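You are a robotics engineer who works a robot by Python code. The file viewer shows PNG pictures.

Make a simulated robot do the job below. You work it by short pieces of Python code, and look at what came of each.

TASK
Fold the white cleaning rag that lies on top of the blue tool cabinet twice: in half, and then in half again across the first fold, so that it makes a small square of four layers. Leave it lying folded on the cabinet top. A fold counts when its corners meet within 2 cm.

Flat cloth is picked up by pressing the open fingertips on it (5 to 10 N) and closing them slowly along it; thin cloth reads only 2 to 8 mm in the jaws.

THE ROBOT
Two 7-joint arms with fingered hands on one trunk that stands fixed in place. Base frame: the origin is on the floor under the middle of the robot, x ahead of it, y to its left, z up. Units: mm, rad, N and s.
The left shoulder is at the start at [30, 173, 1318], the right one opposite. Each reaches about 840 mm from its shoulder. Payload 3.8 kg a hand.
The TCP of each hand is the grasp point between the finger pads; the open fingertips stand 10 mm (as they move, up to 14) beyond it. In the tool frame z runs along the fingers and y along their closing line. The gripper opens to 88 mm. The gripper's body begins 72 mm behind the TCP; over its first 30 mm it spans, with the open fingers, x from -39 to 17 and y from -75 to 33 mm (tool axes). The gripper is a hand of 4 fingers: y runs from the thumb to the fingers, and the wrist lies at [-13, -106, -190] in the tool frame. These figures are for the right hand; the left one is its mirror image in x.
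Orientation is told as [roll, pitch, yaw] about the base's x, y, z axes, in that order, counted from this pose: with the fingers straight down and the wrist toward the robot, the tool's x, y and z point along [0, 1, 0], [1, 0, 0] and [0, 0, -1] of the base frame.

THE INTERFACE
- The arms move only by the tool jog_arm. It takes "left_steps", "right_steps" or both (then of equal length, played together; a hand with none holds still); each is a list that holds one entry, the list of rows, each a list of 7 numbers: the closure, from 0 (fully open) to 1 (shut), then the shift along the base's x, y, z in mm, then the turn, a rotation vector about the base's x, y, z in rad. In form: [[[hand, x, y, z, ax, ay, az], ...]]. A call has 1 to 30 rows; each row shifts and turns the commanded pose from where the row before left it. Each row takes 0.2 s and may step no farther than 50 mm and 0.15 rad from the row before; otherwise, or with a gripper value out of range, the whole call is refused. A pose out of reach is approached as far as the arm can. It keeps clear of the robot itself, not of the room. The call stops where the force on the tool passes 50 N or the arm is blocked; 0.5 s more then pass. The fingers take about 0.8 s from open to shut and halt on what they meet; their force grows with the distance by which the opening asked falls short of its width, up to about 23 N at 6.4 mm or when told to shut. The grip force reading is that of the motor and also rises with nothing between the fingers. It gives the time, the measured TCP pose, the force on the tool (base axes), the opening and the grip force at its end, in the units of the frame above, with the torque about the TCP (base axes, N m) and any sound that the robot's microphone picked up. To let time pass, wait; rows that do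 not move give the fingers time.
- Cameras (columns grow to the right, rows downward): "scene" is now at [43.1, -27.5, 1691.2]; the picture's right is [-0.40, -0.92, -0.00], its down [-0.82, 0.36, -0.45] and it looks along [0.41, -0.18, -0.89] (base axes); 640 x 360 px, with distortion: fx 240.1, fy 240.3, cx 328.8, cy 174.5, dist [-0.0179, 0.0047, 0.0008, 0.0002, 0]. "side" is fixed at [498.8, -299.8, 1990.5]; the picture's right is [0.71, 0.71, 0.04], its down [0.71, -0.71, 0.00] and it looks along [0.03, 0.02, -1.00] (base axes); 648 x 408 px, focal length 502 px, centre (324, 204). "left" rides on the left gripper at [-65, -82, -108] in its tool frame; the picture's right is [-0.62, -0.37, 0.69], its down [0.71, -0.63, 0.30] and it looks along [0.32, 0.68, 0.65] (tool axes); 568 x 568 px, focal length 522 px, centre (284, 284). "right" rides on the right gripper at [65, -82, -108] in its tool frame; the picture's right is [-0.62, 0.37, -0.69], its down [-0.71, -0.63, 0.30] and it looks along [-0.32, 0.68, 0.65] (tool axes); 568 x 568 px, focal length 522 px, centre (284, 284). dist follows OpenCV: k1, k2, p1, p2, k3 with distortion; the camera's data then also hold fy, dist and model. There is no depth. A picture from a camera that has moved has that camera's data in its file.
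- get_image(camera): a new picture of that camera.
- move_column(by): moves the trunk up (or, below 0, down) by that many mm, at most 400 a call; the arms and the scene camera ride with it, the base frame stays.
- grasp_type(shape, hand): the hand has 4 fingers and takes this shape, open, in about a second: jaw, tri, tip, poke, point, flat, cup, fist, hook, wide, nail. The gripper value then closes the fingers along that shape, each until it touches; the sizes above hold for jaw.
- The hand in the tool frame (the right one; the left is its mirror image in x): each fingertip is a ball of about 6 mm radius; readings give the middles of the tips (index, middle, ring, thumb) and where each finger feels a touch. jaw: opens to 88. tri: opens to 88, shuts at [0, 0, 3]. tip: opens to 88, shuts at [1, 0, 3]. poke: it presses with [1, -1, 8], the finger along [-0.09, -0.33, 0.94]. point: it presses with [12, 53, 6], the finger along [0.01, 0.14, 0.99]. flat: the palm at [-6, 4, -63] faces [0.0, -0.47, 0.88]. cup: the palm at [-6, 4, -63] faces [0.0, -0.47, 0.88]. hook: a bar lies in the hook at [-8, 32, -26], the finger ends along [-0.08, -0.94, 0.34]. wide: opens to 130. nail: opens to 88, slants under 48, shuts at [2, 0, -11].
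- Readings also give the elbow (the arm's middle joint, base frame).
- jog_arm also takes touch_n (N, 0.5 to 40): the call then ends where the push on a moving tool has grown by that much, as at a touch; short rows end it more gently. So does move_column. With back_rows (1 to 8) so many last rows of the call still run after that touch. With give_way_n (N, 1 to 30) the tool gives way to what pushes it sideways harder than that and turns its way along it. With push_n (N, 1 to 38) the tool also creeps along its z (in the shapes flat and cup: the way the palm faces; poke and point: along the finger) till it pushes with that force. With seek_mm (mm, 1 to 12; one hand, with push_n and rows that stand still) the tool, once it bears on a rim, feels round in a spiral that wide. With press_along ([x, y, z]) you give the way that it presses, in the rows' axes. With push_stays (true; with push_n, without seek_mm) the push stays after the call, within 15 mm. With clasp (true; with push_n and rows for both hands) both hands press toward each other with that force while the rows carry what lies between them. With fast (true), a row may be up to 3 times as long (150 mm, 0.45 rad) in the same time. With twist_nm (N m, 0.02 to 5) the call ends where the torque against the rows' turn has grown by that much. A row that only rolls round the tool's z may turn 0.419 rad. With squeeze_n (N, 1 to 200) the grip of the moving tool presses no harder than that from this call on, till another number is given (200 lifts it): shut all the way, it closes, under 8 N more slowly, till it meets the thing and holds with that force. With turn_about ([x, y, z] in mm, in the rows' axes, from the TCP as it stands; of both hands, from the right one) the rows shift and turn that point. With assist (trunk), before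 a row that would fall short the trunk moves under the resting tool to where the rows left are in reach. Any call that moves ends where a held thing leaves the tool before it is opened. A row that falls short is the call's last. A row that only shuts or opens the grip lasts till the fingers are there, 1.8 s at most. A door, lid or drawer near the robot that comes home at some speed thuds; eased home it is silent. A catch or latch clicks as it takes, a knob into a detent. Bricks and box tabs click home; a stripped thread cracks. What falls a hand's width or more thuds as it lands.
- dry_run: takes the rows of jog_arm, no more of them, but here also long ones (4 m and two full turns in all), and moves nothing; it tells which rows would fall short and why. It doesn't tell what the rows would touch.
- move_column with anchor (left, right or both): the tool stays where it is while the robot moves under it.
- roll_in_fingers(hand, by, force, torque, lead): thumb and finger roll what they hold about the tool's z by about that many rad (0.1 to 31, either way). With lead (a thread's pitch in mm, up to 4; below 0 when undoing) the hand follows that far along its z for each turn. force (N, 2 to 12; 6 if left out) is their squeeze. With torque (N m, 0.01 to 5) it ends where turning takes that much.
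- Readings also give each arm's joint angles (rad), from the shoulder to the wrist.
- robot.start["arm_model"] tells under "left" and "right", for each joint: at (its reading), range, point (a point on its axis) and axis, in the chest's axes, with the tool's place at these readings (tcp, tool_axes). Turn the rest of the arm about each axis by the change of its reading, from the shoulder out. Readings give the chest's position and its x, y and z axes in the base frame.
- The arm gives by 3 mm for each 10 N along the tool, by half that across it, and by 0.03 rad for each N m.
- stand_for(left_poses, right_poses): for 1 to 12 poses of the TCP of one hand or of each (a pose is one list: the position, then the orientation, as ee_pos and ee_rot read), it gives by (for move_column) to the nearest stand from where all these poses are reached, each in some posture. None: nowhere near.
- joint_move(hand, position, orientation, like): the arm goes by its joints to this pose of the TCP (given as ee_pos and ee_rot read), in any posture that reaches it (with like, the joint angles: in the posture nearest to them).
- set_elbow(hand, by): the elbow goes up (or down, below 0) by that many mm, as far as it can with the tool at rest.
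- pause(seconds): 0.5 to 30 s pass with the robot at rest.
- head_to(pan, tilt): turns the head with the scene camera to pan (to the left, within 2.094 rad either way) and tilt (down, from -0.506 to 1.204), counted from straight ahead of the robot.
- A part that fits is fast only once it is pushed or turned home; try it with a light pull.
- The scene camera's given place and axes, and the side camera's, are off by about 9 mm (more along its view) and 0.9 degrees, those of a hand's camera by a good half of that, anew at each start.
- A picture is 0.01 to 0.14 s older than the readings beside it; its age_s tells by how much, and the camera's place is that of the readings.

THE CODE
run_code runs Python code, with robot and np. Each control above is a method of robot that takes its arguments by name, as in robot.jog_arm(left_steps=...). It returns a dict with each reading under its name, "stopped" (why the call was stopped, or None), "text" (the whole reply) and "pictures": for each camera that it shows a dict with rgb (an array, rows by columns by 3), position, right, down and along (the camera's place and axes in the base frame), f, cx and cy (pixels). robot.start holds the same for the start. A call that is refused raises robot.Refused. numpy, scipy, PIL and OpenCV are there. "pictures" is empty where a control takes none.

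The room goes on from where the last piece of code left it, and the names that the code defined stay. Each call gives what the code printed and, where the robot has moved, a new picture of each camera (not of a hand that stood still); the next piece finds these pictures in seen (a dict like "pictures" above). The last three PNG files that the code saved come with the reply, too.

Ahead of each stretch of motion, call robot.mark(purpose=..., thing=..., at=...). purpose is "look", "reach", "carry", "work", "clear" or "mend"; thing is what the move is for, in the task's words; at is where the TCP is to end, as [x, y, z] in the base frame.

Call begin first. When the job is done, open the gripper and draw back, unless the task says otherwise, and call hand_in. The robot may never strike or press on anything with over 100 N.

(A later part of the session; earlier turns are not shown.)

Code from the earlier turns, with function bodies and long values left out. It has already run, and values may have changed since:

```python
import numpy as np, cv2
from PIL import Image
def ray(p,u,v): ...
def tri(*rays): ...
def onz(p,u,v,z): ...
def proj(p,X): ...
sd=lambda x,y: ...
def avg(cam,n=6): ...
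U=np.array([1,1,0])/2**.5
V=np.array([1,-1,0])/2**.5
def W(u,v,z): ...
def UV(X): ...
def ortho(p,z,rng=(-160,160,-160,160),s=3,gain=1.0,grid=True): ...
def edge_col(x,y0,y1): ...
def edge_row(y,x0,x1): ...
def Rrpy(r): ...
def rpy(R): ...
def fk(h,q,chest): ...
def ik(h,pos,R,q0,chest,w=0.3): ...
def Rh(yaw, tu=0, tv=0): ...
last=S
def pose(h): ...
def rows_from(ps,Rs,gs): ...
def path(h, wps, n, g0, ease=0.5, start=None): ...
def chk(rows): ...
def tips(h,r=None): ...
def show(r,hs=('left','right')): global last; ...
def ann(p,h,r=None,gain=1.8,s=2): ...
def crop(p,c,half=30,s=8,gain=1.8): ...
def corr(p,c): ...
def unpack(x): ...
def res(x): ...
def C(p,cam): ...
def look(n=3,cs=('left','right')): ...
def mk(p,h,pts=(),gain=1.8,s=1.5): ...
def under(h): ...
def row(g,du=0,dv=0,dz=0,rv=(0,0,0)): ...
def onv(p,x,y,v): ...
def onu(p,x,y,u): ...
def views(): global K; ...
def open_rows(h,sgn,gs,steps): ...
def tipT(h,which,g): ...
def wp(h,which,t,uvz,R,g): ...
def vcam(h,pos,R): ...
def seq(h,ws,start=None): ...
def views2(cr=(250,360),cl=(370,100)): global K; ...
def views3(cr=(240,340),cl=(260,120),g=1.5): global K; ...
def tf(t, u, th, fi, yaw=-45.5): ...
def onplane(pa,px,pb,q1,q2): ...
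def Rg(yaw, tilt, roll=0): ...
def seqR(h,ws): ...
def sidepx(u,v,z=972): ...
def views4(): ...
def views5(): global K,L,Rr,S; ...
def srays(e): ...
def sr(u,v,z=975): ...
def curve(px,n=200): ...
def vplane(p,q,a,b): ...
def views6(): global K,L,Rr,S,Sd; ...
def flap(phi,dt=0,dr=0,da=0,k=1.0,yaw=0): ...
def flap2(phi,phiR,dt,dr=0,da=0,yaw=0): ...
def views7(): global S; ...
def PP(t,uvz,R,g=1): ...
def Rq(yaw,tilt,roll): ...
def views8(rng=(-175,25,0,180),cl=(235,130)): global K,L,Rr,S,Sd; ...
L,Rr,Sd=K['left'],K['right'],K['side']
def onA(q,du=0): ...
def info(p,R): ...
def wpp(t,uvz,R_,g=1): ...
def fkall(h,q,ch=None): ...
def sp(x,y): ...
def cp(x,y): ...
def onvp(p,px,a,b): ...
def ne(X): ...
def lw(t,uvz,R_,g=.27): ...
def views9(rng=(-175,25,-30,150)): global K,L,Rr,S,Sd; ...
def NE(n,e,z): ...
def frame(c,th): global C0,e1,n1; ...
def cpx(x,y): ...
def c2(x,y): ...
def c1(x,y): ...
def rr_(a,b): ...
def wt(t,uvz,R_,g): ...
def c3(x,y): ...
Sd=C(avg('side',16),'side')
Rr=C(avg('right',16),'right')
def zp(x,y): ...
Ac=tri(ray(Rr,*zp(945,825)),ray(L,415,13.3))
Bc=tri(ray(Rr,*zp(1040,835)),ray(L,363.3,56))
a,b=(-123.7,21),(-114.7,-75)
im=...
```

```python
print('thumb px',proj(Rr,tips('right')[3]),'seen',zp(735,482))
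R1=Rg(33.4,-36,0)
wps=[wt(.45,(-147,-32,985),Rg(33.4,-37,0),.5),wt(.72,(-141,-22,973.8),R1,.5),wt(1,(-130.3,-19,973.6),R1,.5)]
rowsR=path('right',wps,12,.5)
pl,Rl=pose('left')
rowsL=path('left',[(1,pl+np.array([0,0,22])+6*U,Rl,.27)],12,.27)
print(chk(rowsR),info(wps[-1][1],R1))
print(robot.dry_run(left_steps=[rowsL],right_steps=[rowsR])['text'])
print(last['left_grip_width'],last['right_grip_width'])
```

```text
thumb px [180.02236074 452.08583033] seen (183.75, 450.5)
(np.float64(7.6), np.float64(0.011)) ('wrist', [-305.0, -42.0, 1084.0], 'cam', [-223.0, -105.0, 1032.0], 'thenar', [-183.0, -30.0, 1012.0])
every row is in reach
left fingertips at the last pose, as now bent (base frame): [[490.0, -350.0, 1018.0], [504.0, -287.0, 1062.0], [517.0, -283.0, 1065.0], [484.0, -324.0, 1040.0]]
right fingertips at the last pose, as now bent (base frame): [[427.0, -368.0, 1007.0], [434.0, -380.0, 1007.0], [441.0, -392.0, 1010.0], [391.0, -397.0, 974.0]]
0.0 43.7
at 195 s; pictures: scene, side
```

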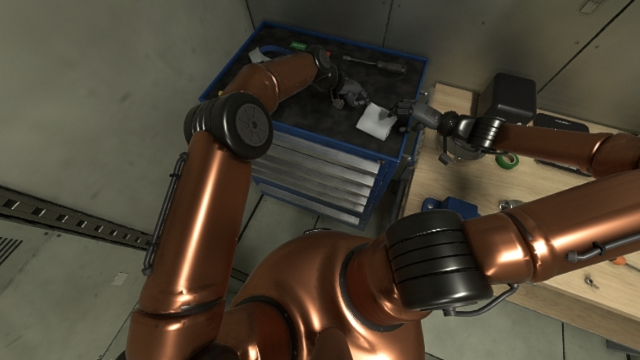

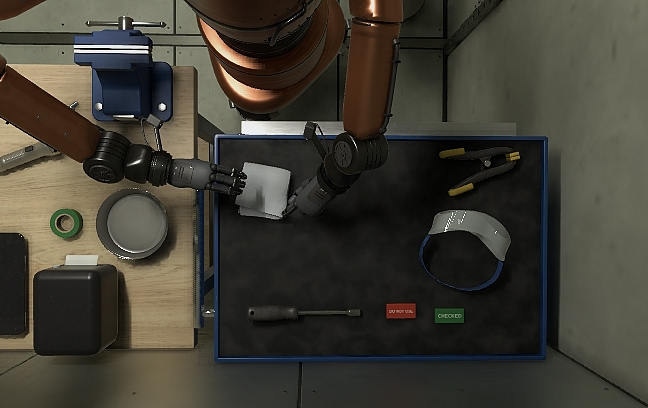

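```python
robot.mark(purpose='mend',thing='top layer corner of the white cleaning rag',at=[float(x) for x in wps[-1][1]])
r=robot.jog_arm(left_steps=[rowsL],right_steps=[rowsR],touch_n=3)
show(r)
views9((-170,10,-110,60))
```

```text
t 198.3 stopped None
left uvz [  12.9  -18.  1016.2] rot [ -6.9  -1.3 -79.4] F [0.4, 0.8, -0.2] w 0.0 gf 0.0 q [-0.536, 1.414, 0.166, 0.838, 0.157, 0.71, -0.915] elb [ 103. -378. 1291.]
   tips [[-26.2, 18.6, 1019.4], [28.3, -16.0, 1062.6], [41.3, -10.5, 1066.5], [-12.1, -3.7, 1040.2]]
right uvz [-107.6  -17.4  992.1] rot [  0.1 -36.2  33.5] F [0.1, -0.5, -0.2] w 43.7 gf 0.1 q [1.703, 0.979, 0.942, 1.895, 0.698, 0.585, -2.459] elb [-460. -212. 1275.]
   tips [[-83.4, -17.9, 1006.2], [-86.7, -3.8, 1005.9], [-89.7, 9.6, 1008.7], [-128.9, -21.6, 972.8]]
at 198 s; pictures: scene, right, left, side, a.png, b.png, c.png
```

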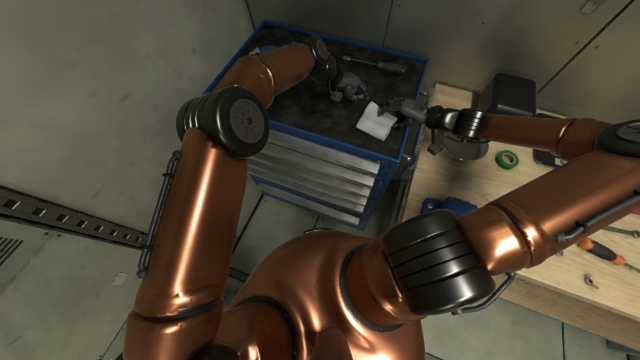

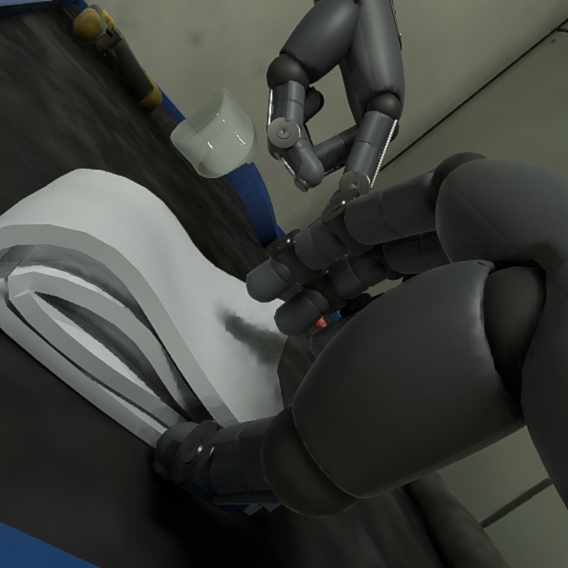

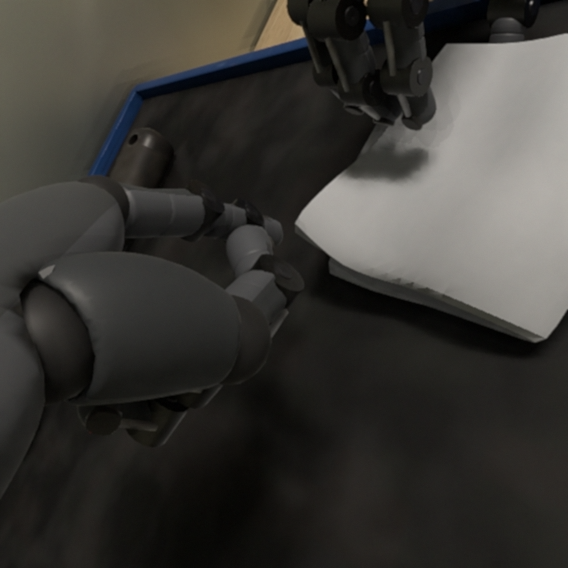

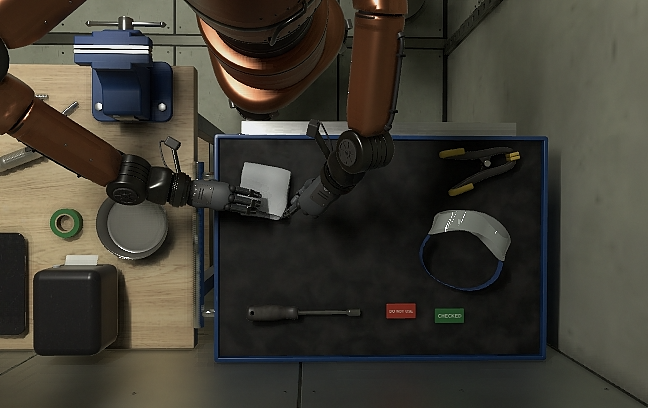

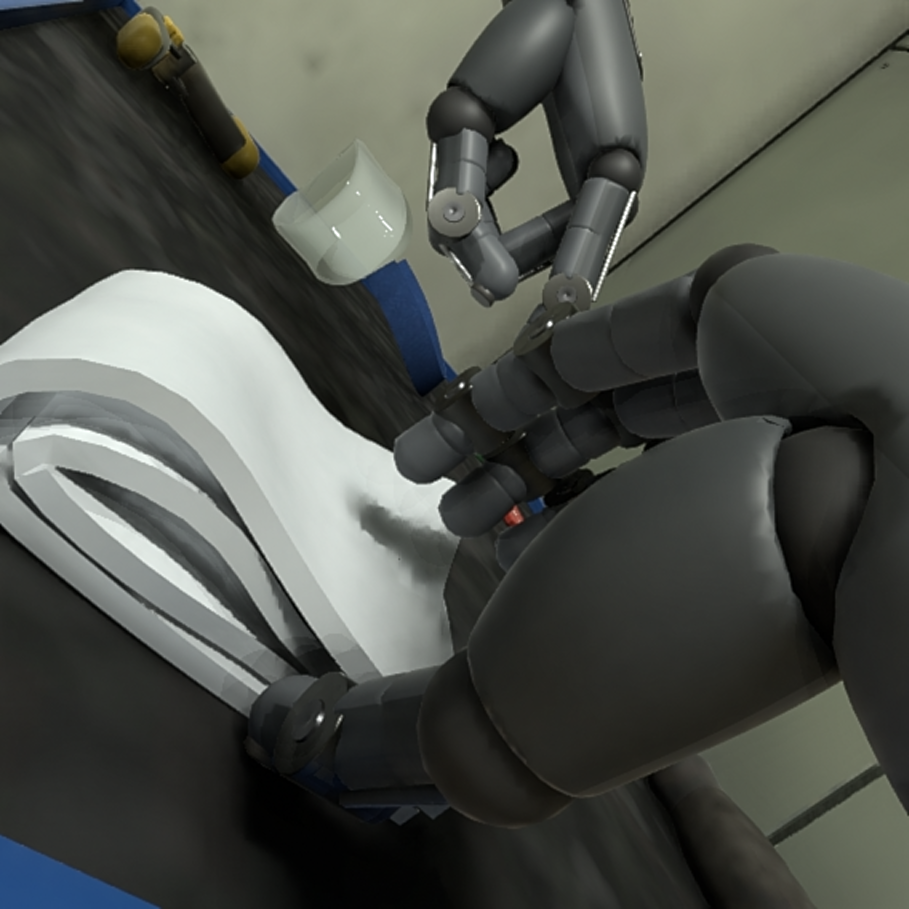

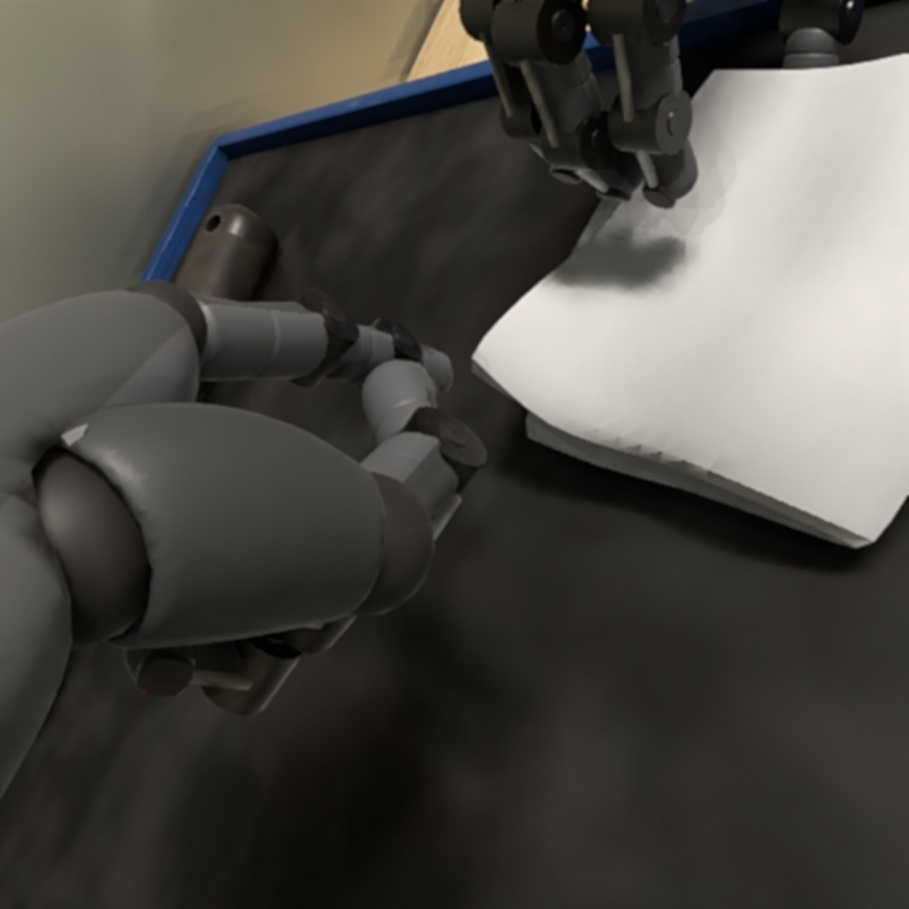

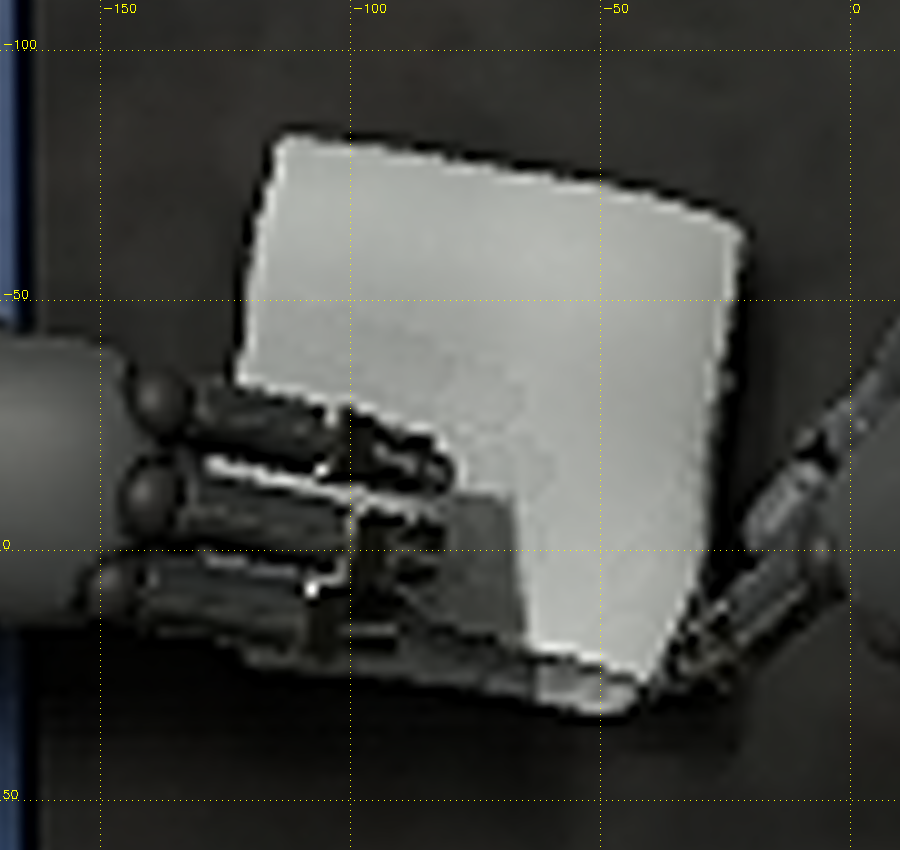

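```python
def zoom(p,box,s,gain,fn):
    Image.fromarray(np.clip(p['rgb'].astype(float)*gain,0,255).astype(np.uint8)).crop(box).resize(((box[2]-box[0])*s,(box[3]-box[1])*s),Image.BICUBIC).save(fn)
zoom(Rr,(60,330,320,540),4,1.7,'a.png')
zoom(L,(280,0,568,350),3,1.1,'b.png')
Ac=tri(ray(L,715/1.6,70/1.6),sr(-133,1,978)); print(UV(Ac[0]).round(1),Ac[1])
print('UF',UV(tri(ray(L,472/1.6,360/1.6),ray(Rr,462/1.6,500/1.6))[0]).round(1), UV(tri(ray(L,472/1.6,360/1.6),sr(-41,25,978))[0]).round(1))
print('LF',UV(onz(L,527/1.6,418/1.6,974)).round(1),UV(onz(L,530/1.6,442/1.6,967)).round(1))
```

```text
[-1.327e+02  4.000e-01  9.839e+02] [0.7, 0.7]
UF [-40.2  26.4 997.3] [ -39.6   24.3 1000.5]
LF [-36.3  25.1 974. ] [-32.2  27.4 967. ]
at 198 s; pictures: a.png, b.png
```

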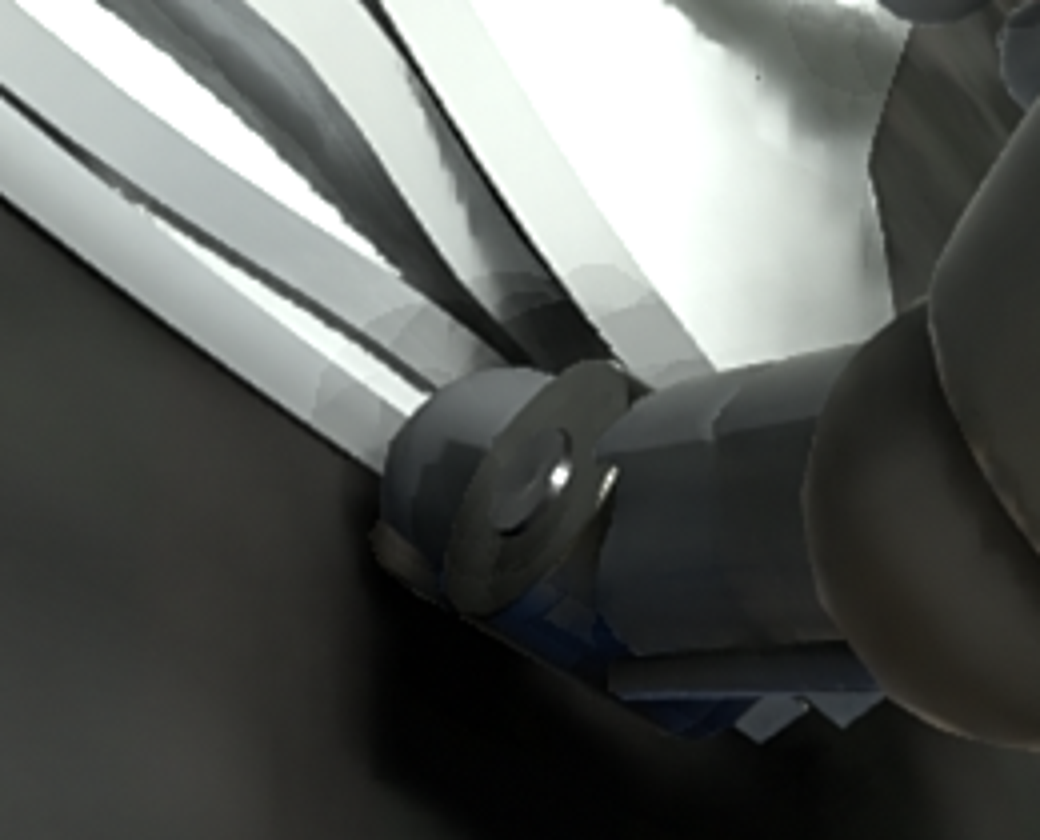

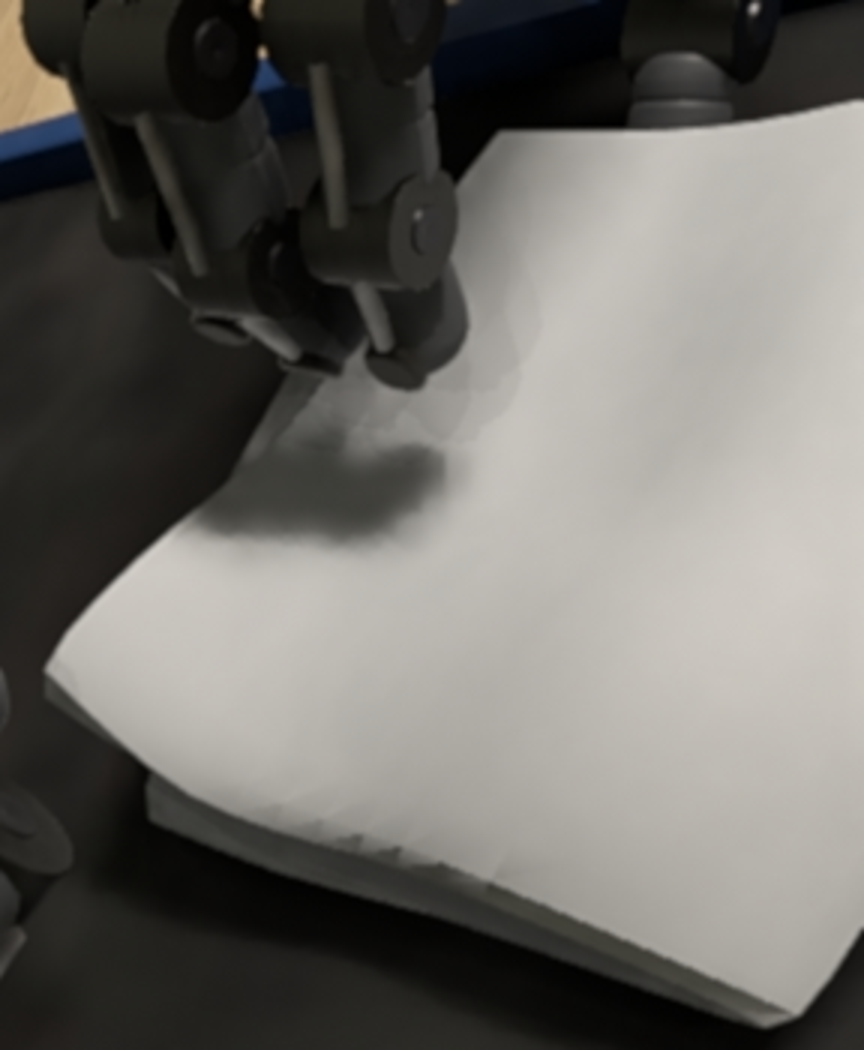

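```python
R2=Rg(33.4,-40,0)
wps=[wt(.35,(-130.3,-14,973.8),R1,.5),wt(.65,(-130.3,-9.5,978.5),Rg(33.4,-38,0),.5),wt(1,(-127.8,-7,984.5),R2,.5)]
rowsR=path('right',wps,7,.5); print(chk(rowsR))
robot.mark(purpose='mend',thing='top layer corner of the white cleaning rag',at=[float(x) for x in wps[-1][1]])
r=robot.jog_arm(right_steps=[rowsR])
show(r,('right',))
views9((-170,10,-110,60))
zoom(Rr,(60,330,320,540),4,1.7,'a.png')
zoom(L,(280,0,568,350),3,1.1,'b.png')
```

```text
(np.float64(4.7), np.float64(0.021))
t 200.0 stopped None
right uvz [-108.2   -1.6 1006.1] rot [  0.  -39.8  33.2] F [-0.4, 0.0, -0.4] w 43.7 gf 0.1 q [1.7, 1.0, 0.96, 1.836, 0.702, 0.649, -2.442] elb [-460. -213. 1268.]
   tips [[-84.9, -2.1, 1021.6], [-88.3, 11.9, 1021.4], [-91.5, 25.3, 1024.1], [-128.2, -5.6, 985.4]]
at 200 s; pictures: scene, right, side, c.png, a.png, b.png
```

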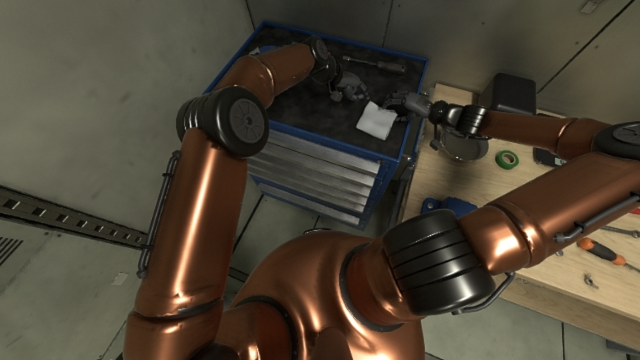

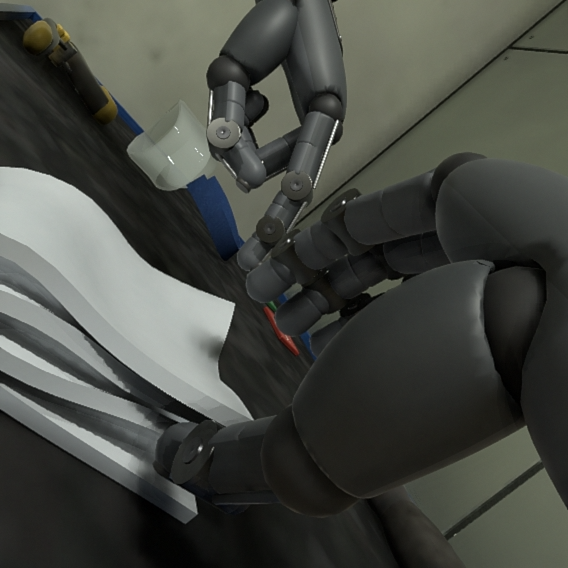

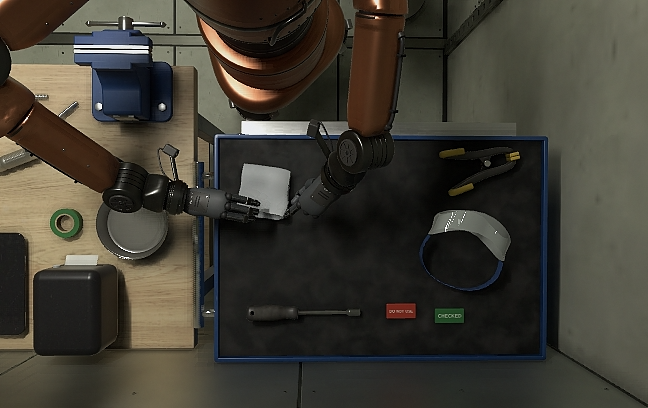

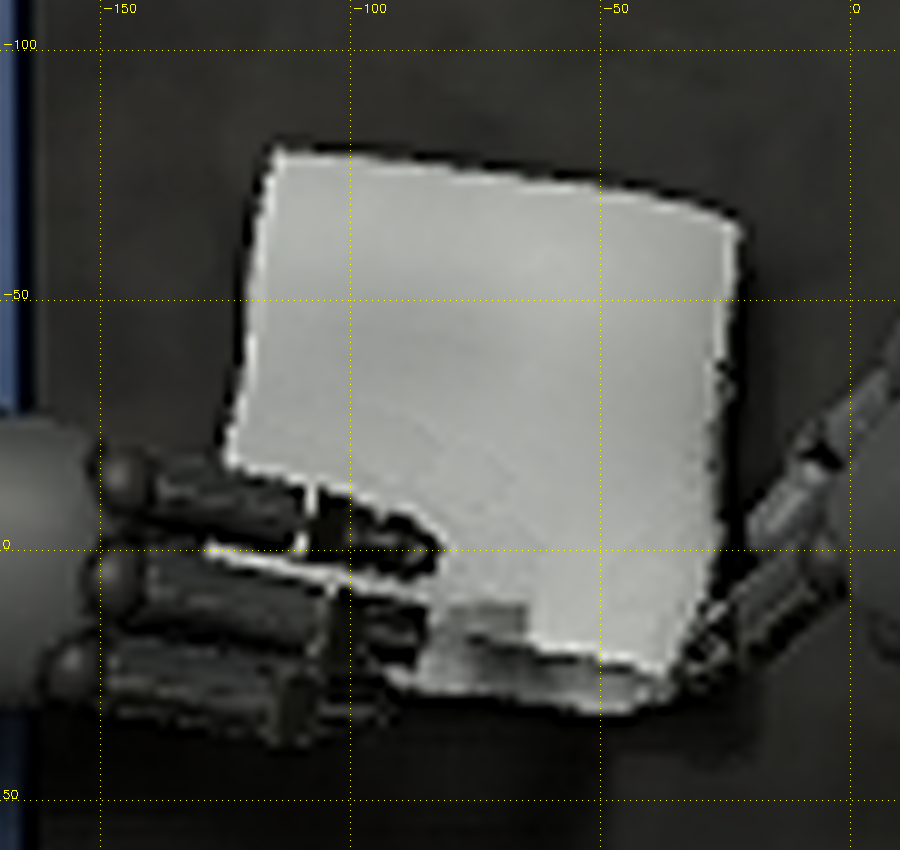

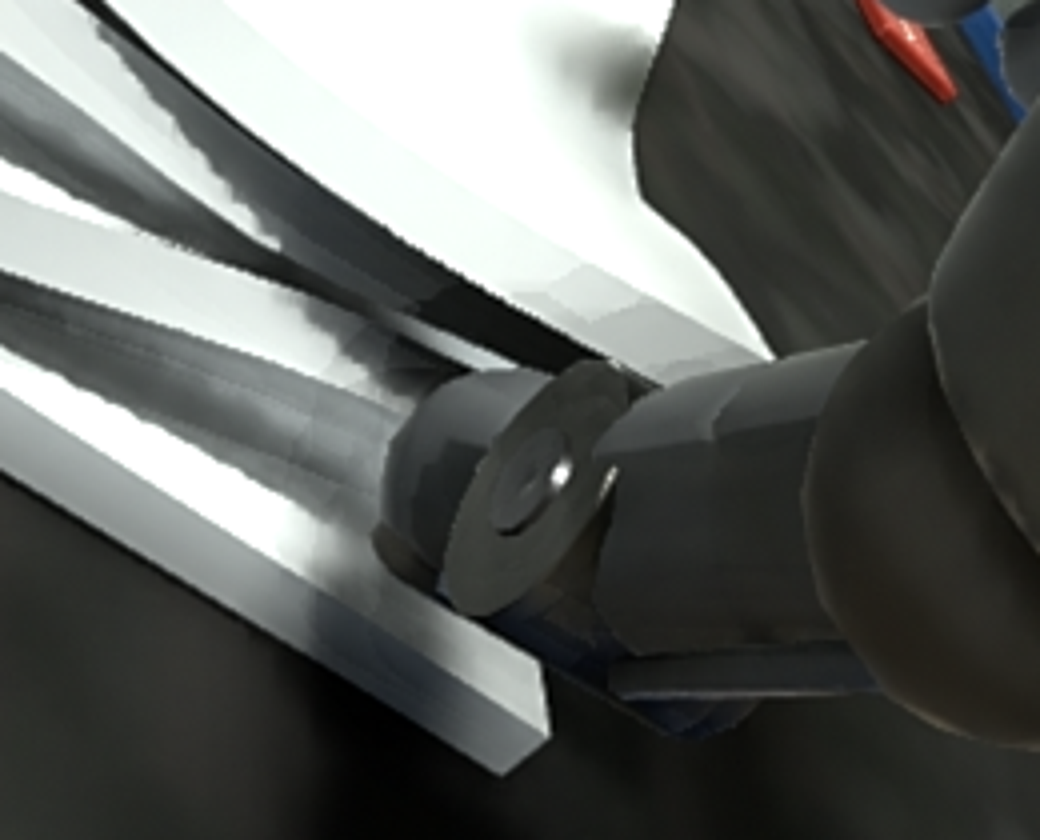

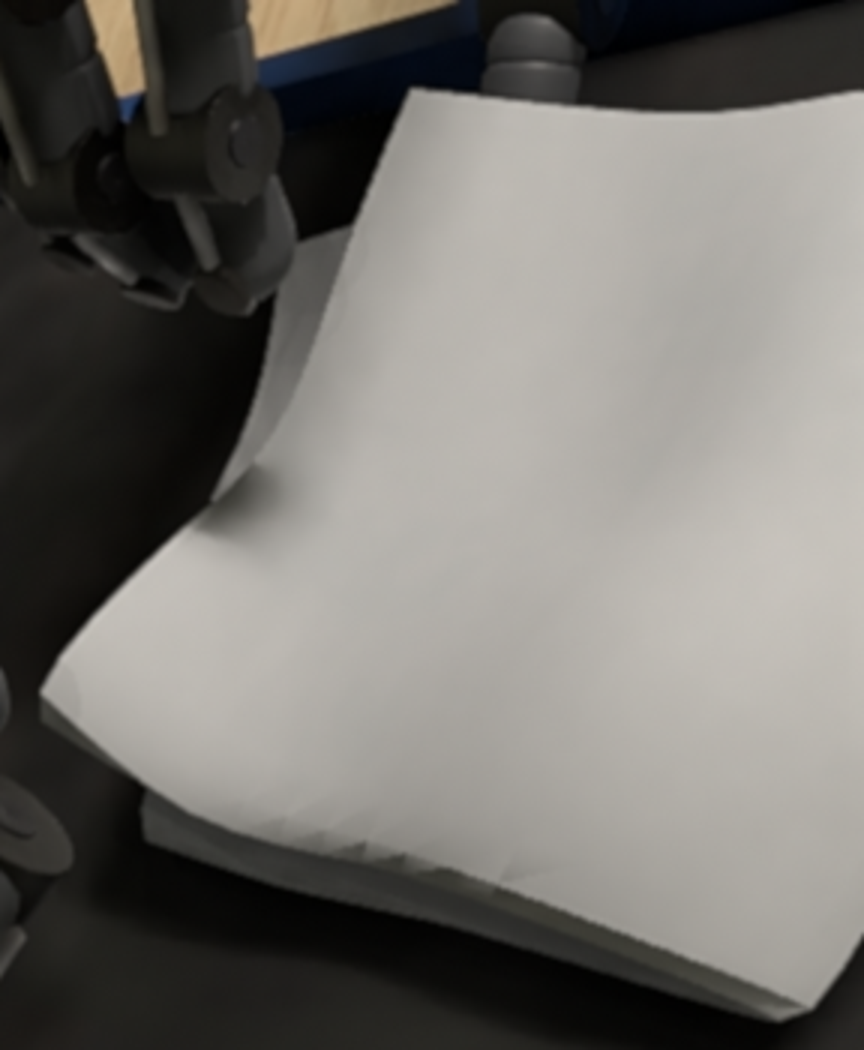

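```python
robot.mark(purpose='mend',thing='top layer corner of the white cleaning rag',at=[float(x) for x in pose('right')[0]-3*U])
r=robot.jog_arm(right_steps=[[row(.5,-1.5,0,0.3),row(.5,-1.5,0,0.3)]])
show(r,('right',))
views9((-170,10,-110,60))
zoom(Rr,(0,280,320,560),3,1.5,'a.png')
zoom(L,(280,0,568,350),3,1.1,'b.png')
```

```text
t 200.7 stopped None
right uvz [-1.1340e+02 -7.0000e-01  1.0056e+03] rot [  0.  -39.7  33.2] F [-0.7, -0.2, 0.0] w 43.7 gf 0.1 q [1.707, 0.997, 0.956, 1.833, 0.696, 0.661, -2.438] elb [-459. -213. 1266.]
   tips [[-90.1, -1.2, 1021.1], [-93.5, 12.8, 1020.9], [-96.7, 26.2, 1023.6], [-133.5, -4.8, 985.0]]
at 201 s; pictures: scene, right, side, c.png, a.png, b.png
```

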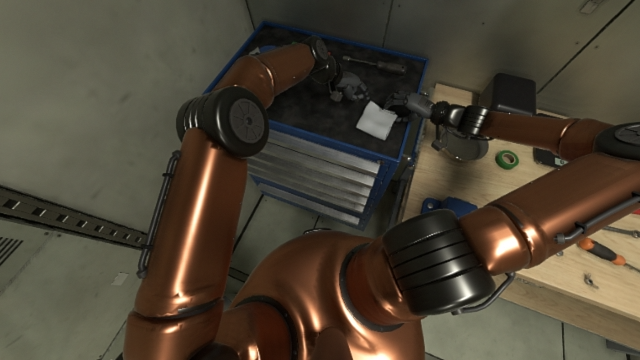

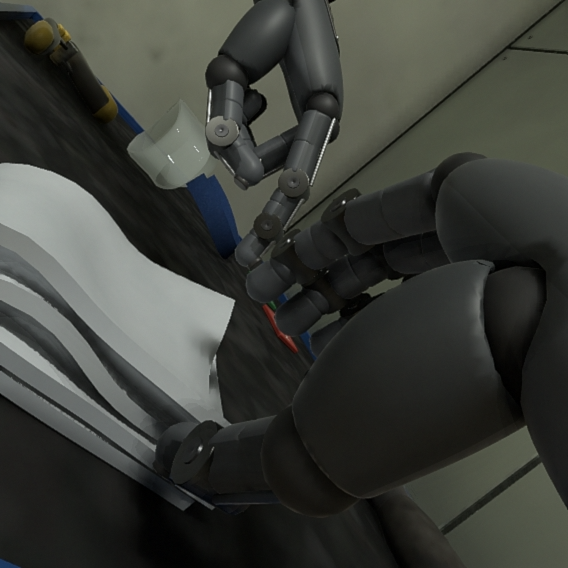

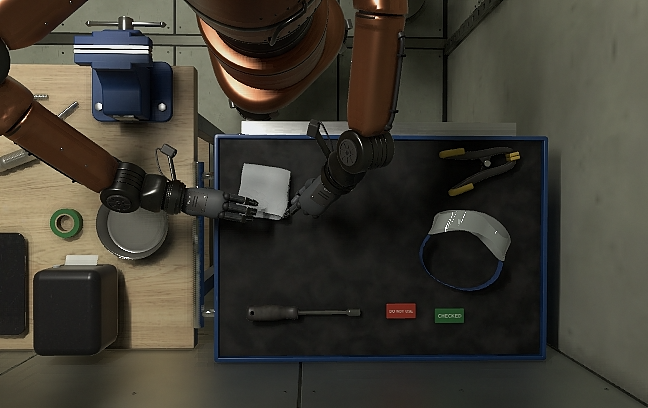

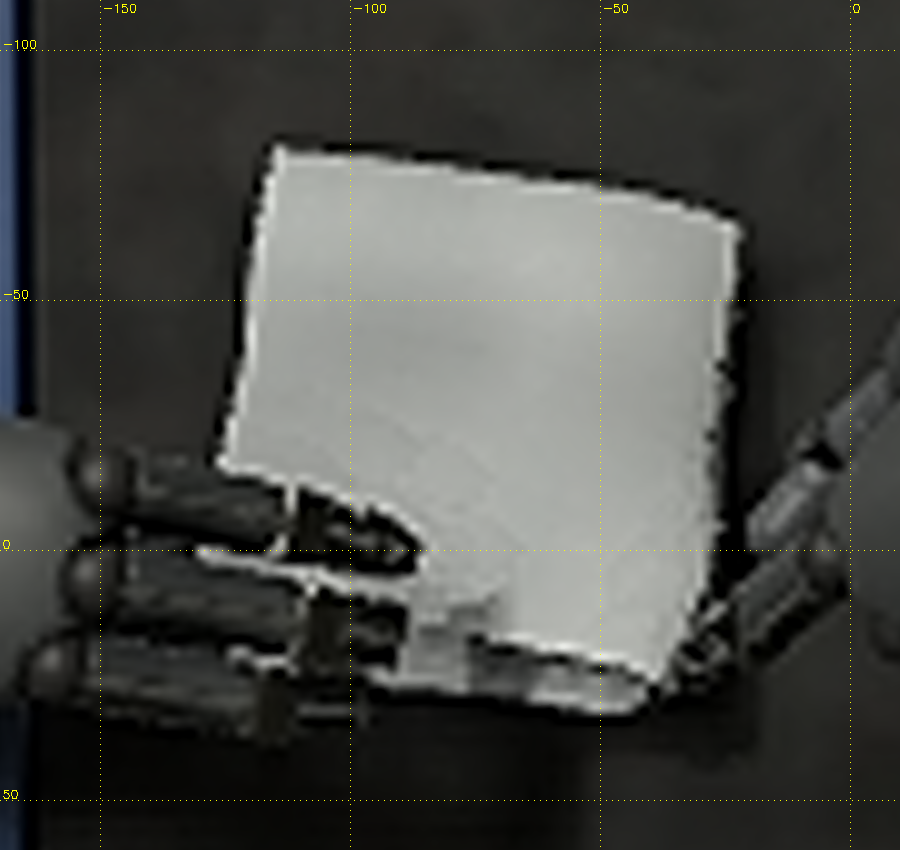

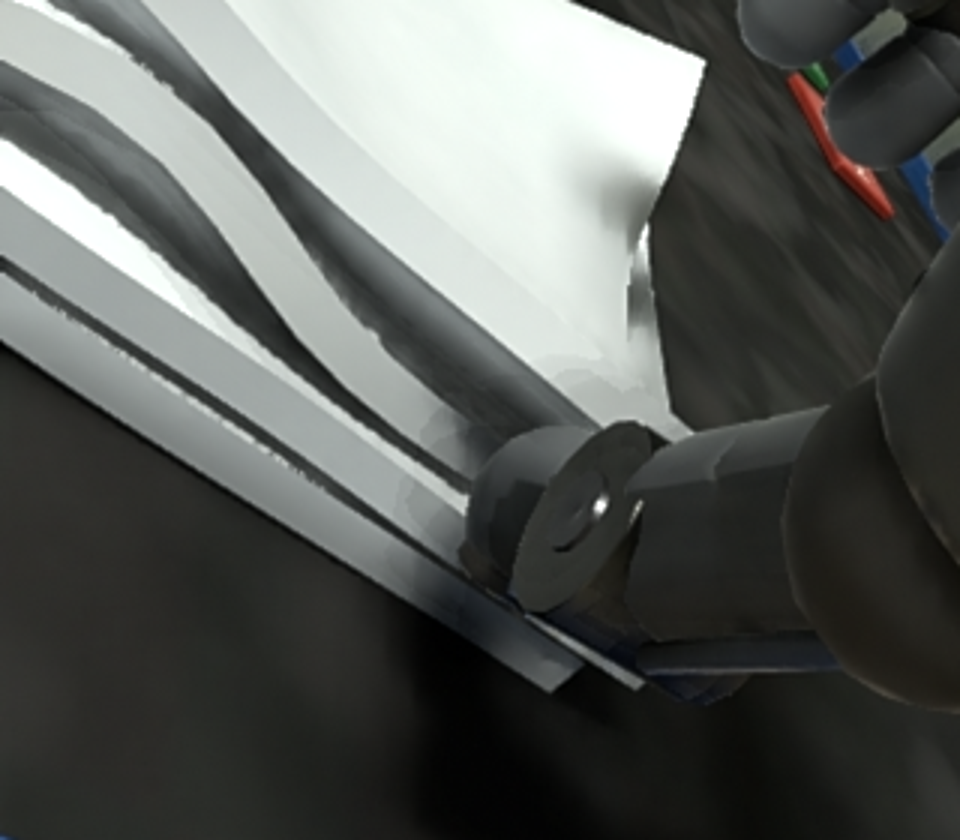

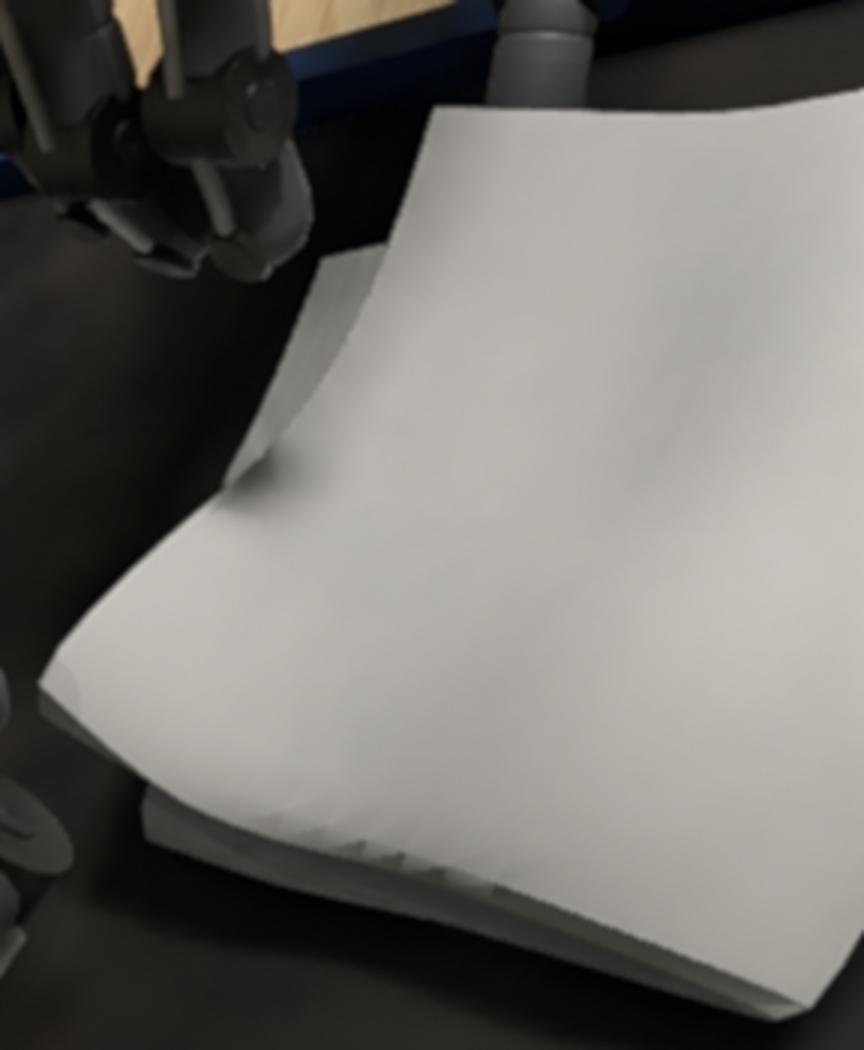

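```python
Ac=tri(ray(L,425,35.3),sr(-131,0,978)); print('A',UV(Ac[0]).round(1),Ac[1])
p0,R0=pose('right'); th0=UV(tips('right')[3]); off=np.array(last['right_fingertips'][3])-tipT('right','thumb',.5)
gs=np.linspace(.5,1,10)[1:]
adv=np.minimum(1,np.arange(1,10)/4)
ps=[p0]+[W(*(th0+a*np.array([3.5,0,2.5])))-R0@(tipT('right','thumb',min(g,.96))+off) for g,a in zip(gs,adv)]
rowsR=[[float(g)]+[float(x) for x in (ps[i+1]-ps[i])]+[0.,0.,0.] for i,g in enumerate(gs)]
rowsR+= [row(1),row(1)]
print(np.round(rowsR,2))
robot.mark(purpose='mend',thing='top layer corner of the white cleaning rag',at=[float(x) for x in ps[-1]])
r=robot.jog_arm(right_steps=[rowsR],squeeze_n=8)
show(r,('right',)); print(r['text'][-600:])
views9((-170,10,-110,60))
zoom(Rr,(0,200,400,568),2,1.5,'a.png')
zoom(L,(280,0,568,350),3,1.1,'b.png')
```

```text
A [-1.276e+02  7.000e-01  9.964e+02] [1.2, 1.2]
[[ 0.56 -1.   -0.44 -0.88  0.    0.    0.  ]
 [ 0.61 -1.   -0.44 -0.88  0.    0.    0.  ]
 [ 0.67 -1.   -0.44 -0.88  0.    0.    0.  ]
 [ 0.72 -1.   -0.44 -0.88  0.    0.    0.  ]
 [ 0.78 -1.62 -1.06 -1.5   0.    0.    0.  ]
 [ 0.83 -1.62 -1.06 -1.5   0.    0.    0.  ]
 [ 0.89 -1.62 -1.06 -1.5   0.    0.    0.  ]
 [ 0.94 -1.62 -1.06 -1.5   0.    0.    0.  ]
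 [ 1.   -0.45 -0.3  -0.42  0.    0.    0.  ]
 [ 1.    0.    0.    0.    0.    0.    0.  ]
 [ 1.    0.    0.    0.    0.    0.    0.  ]]
t 203.3 stopped None
right uvz [-125.    -6.2  997.9] rot [  0.  -39.8  33.2] F [-0.1, 0.5, 0.4] w 9.0 gf 7.9 q [1.728, 1.011, 0.942, 1.827, 0.679, 0.684, -2.45] elb [-464. -219. 1264.]
   tips [[-116.8, -9.5, 1002.0], [-119.0, 3.9, 1000.8], [-126.1, 17.4, 1001.3], [-128.1, -7.4, 993.8]]
, 0.4]
right_mean force: [0.43, 0.18, 0.44]
right_wrist_torque: [0.01, 0.02, -0.03]
right_grip_width: 9.0
right_grasp_force: 7.9
right_shape: jaw
right_fingertips: [[4.9, 8.3, 1.6], [-8.7, 8.0, 2.9], [-23.3, 5.1, -0.2], [0.5, -5.1, 1.1]]
right_joint angles: [1.728, 1.011, 0.942, 1.827, 0.679, 0.684, -2.45]
right_elbow: [14.0, -492.7, 1264.3]
right joints allow a turn about the tool's z of: [0.698, -2.443]
trunk travel left (down, up): [-224.0, 366.0]
chest position: [1.1, -1.0, 1220.5]
chest axes: [[1.0, 0.0, -0.0002], [0.0, 1.0, 0.0002], [0.0002, -0.0002, 1.0]]
head pan, tilt: [-0.408, 1.107]
at 203 s; pictures: scene, right, side, c.png, a.png, b.png
```

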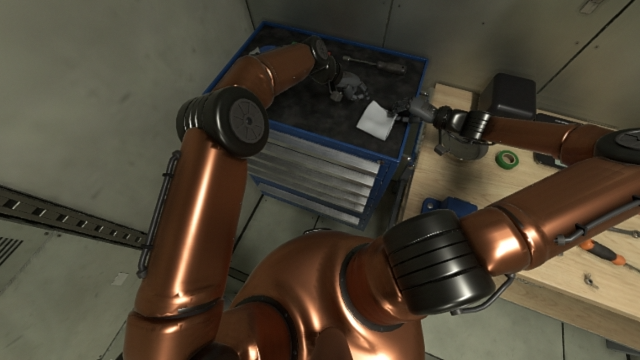

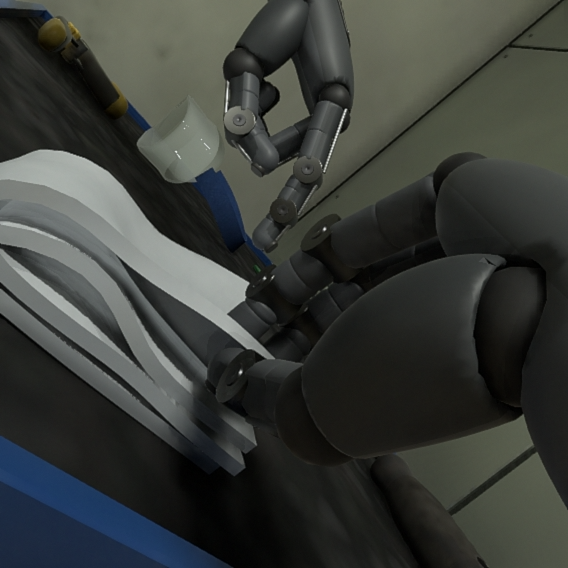

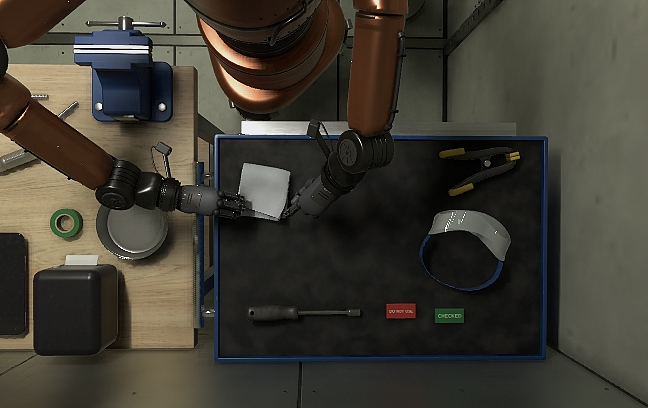

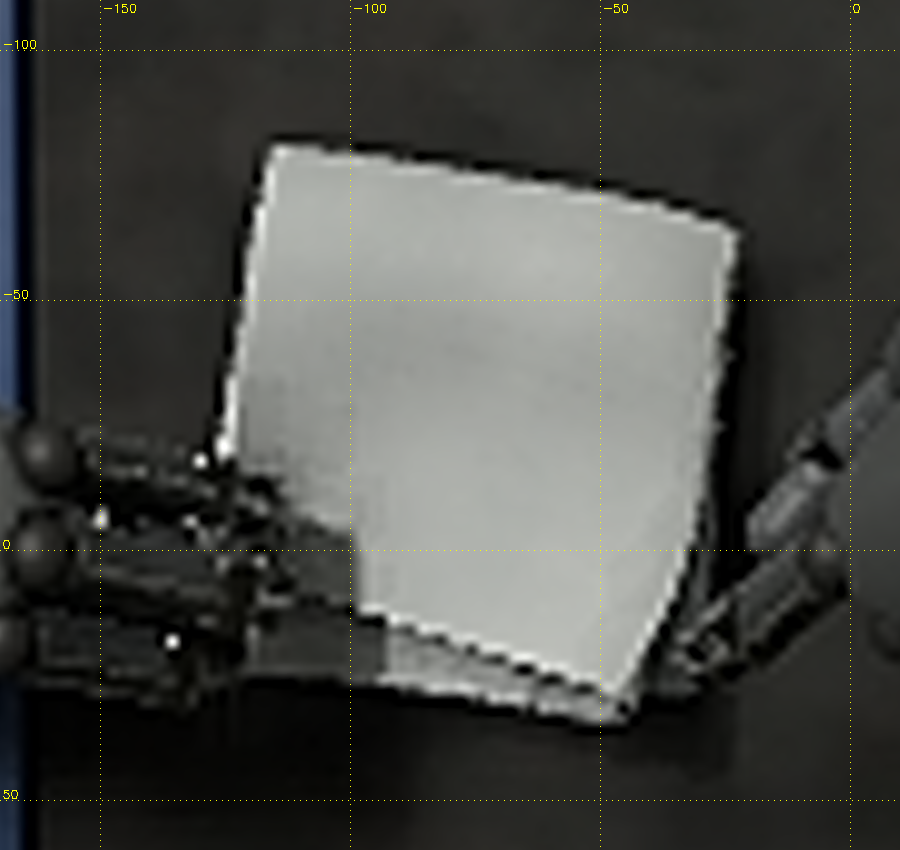

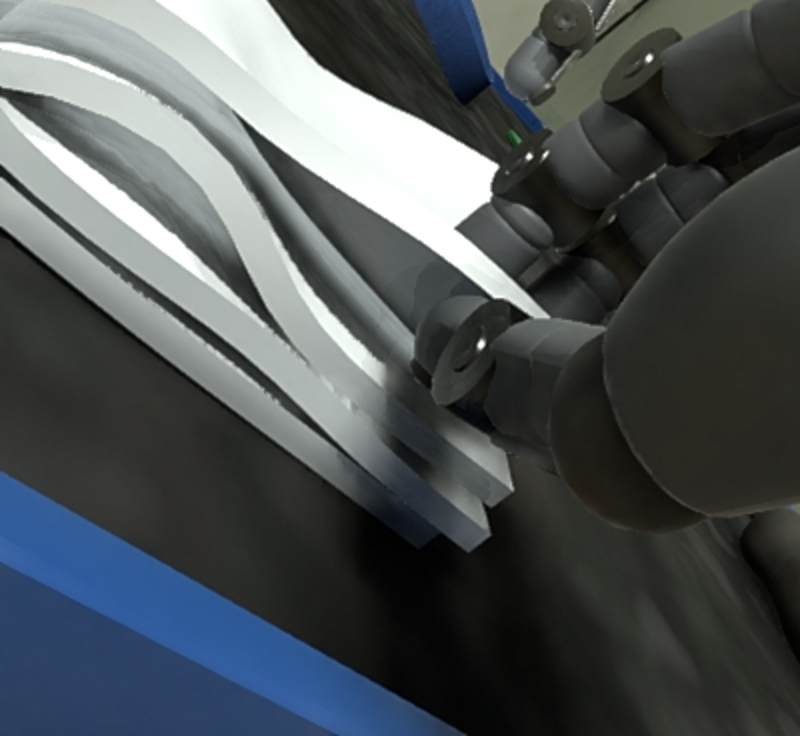

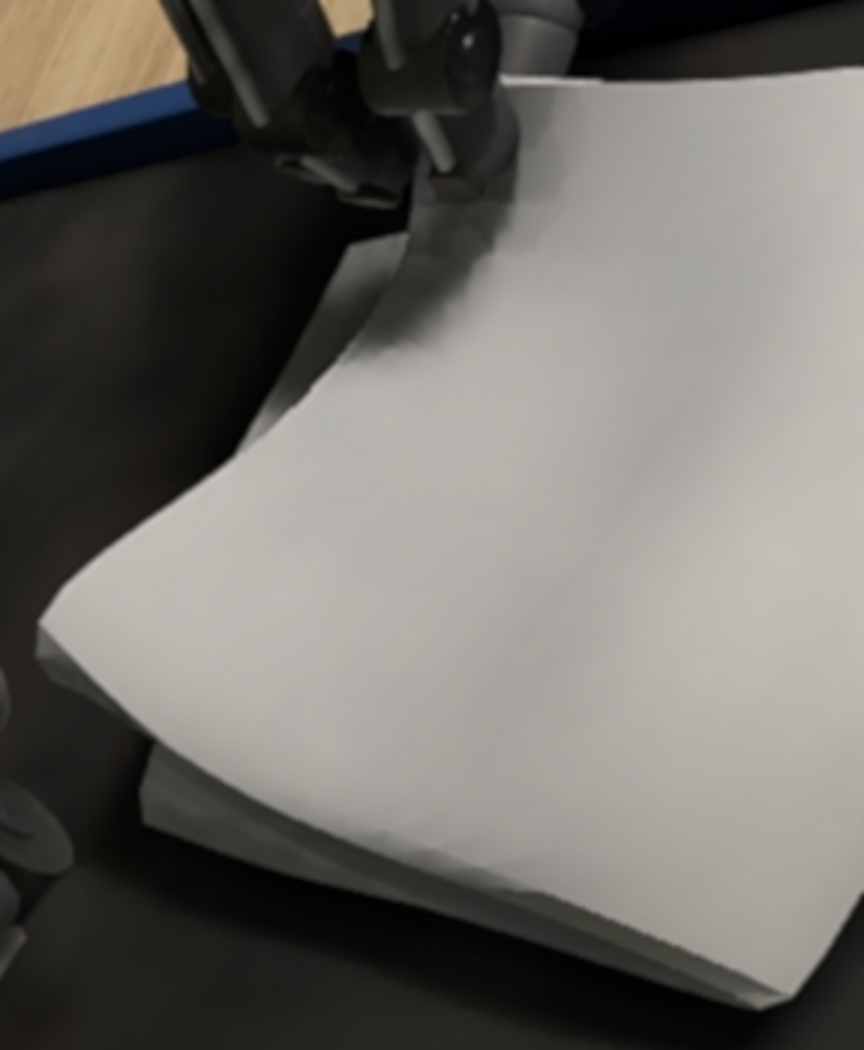

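```python
p0,R0=pose('right')
tgt=p0+13*U+11*V+np.array([0,0,-2.5])
rowsR=path('right',[(.5,p0+7.5*U+4.5*V+np.array([0,0,-.5]),R0,1),(1,tgt,R0,1)],7,1)
robot.mark(purpose='mend',thing='top layer corner of the white cleaning rag',at=[float(x) for x in tgt])
r=robot.jog_arm(right_steps=[rowsR])
show(r,('right',))
views9((-170,10,-110,60))
zoom(Rr,(0,130,400,568),2,1.4,'a.png')
zoom(L,(260,0,568,370),3,1.1,'b.png')
```

```text
t 205.0 stopped None
right uvz [-110.9    6.   994.9] rot [  0.  -39.8  33.2] F [-0.4, -0.6, -0.1] w 9.0 gf 7.4 q [1.677, 1.028, 0.937, 1.787, 0.679, 0.667, -2.433] elb [-457. -210. 1257.]
   tips [[-102.7, 2.7, 999.0], [-104.9, 16.2, 997.8], [-112.0, 29.6, 998.3], [-114.0, 4.9, 990.8]]
at 205 s; pictures: scene, right, side, c.png, a.png, b.png
```

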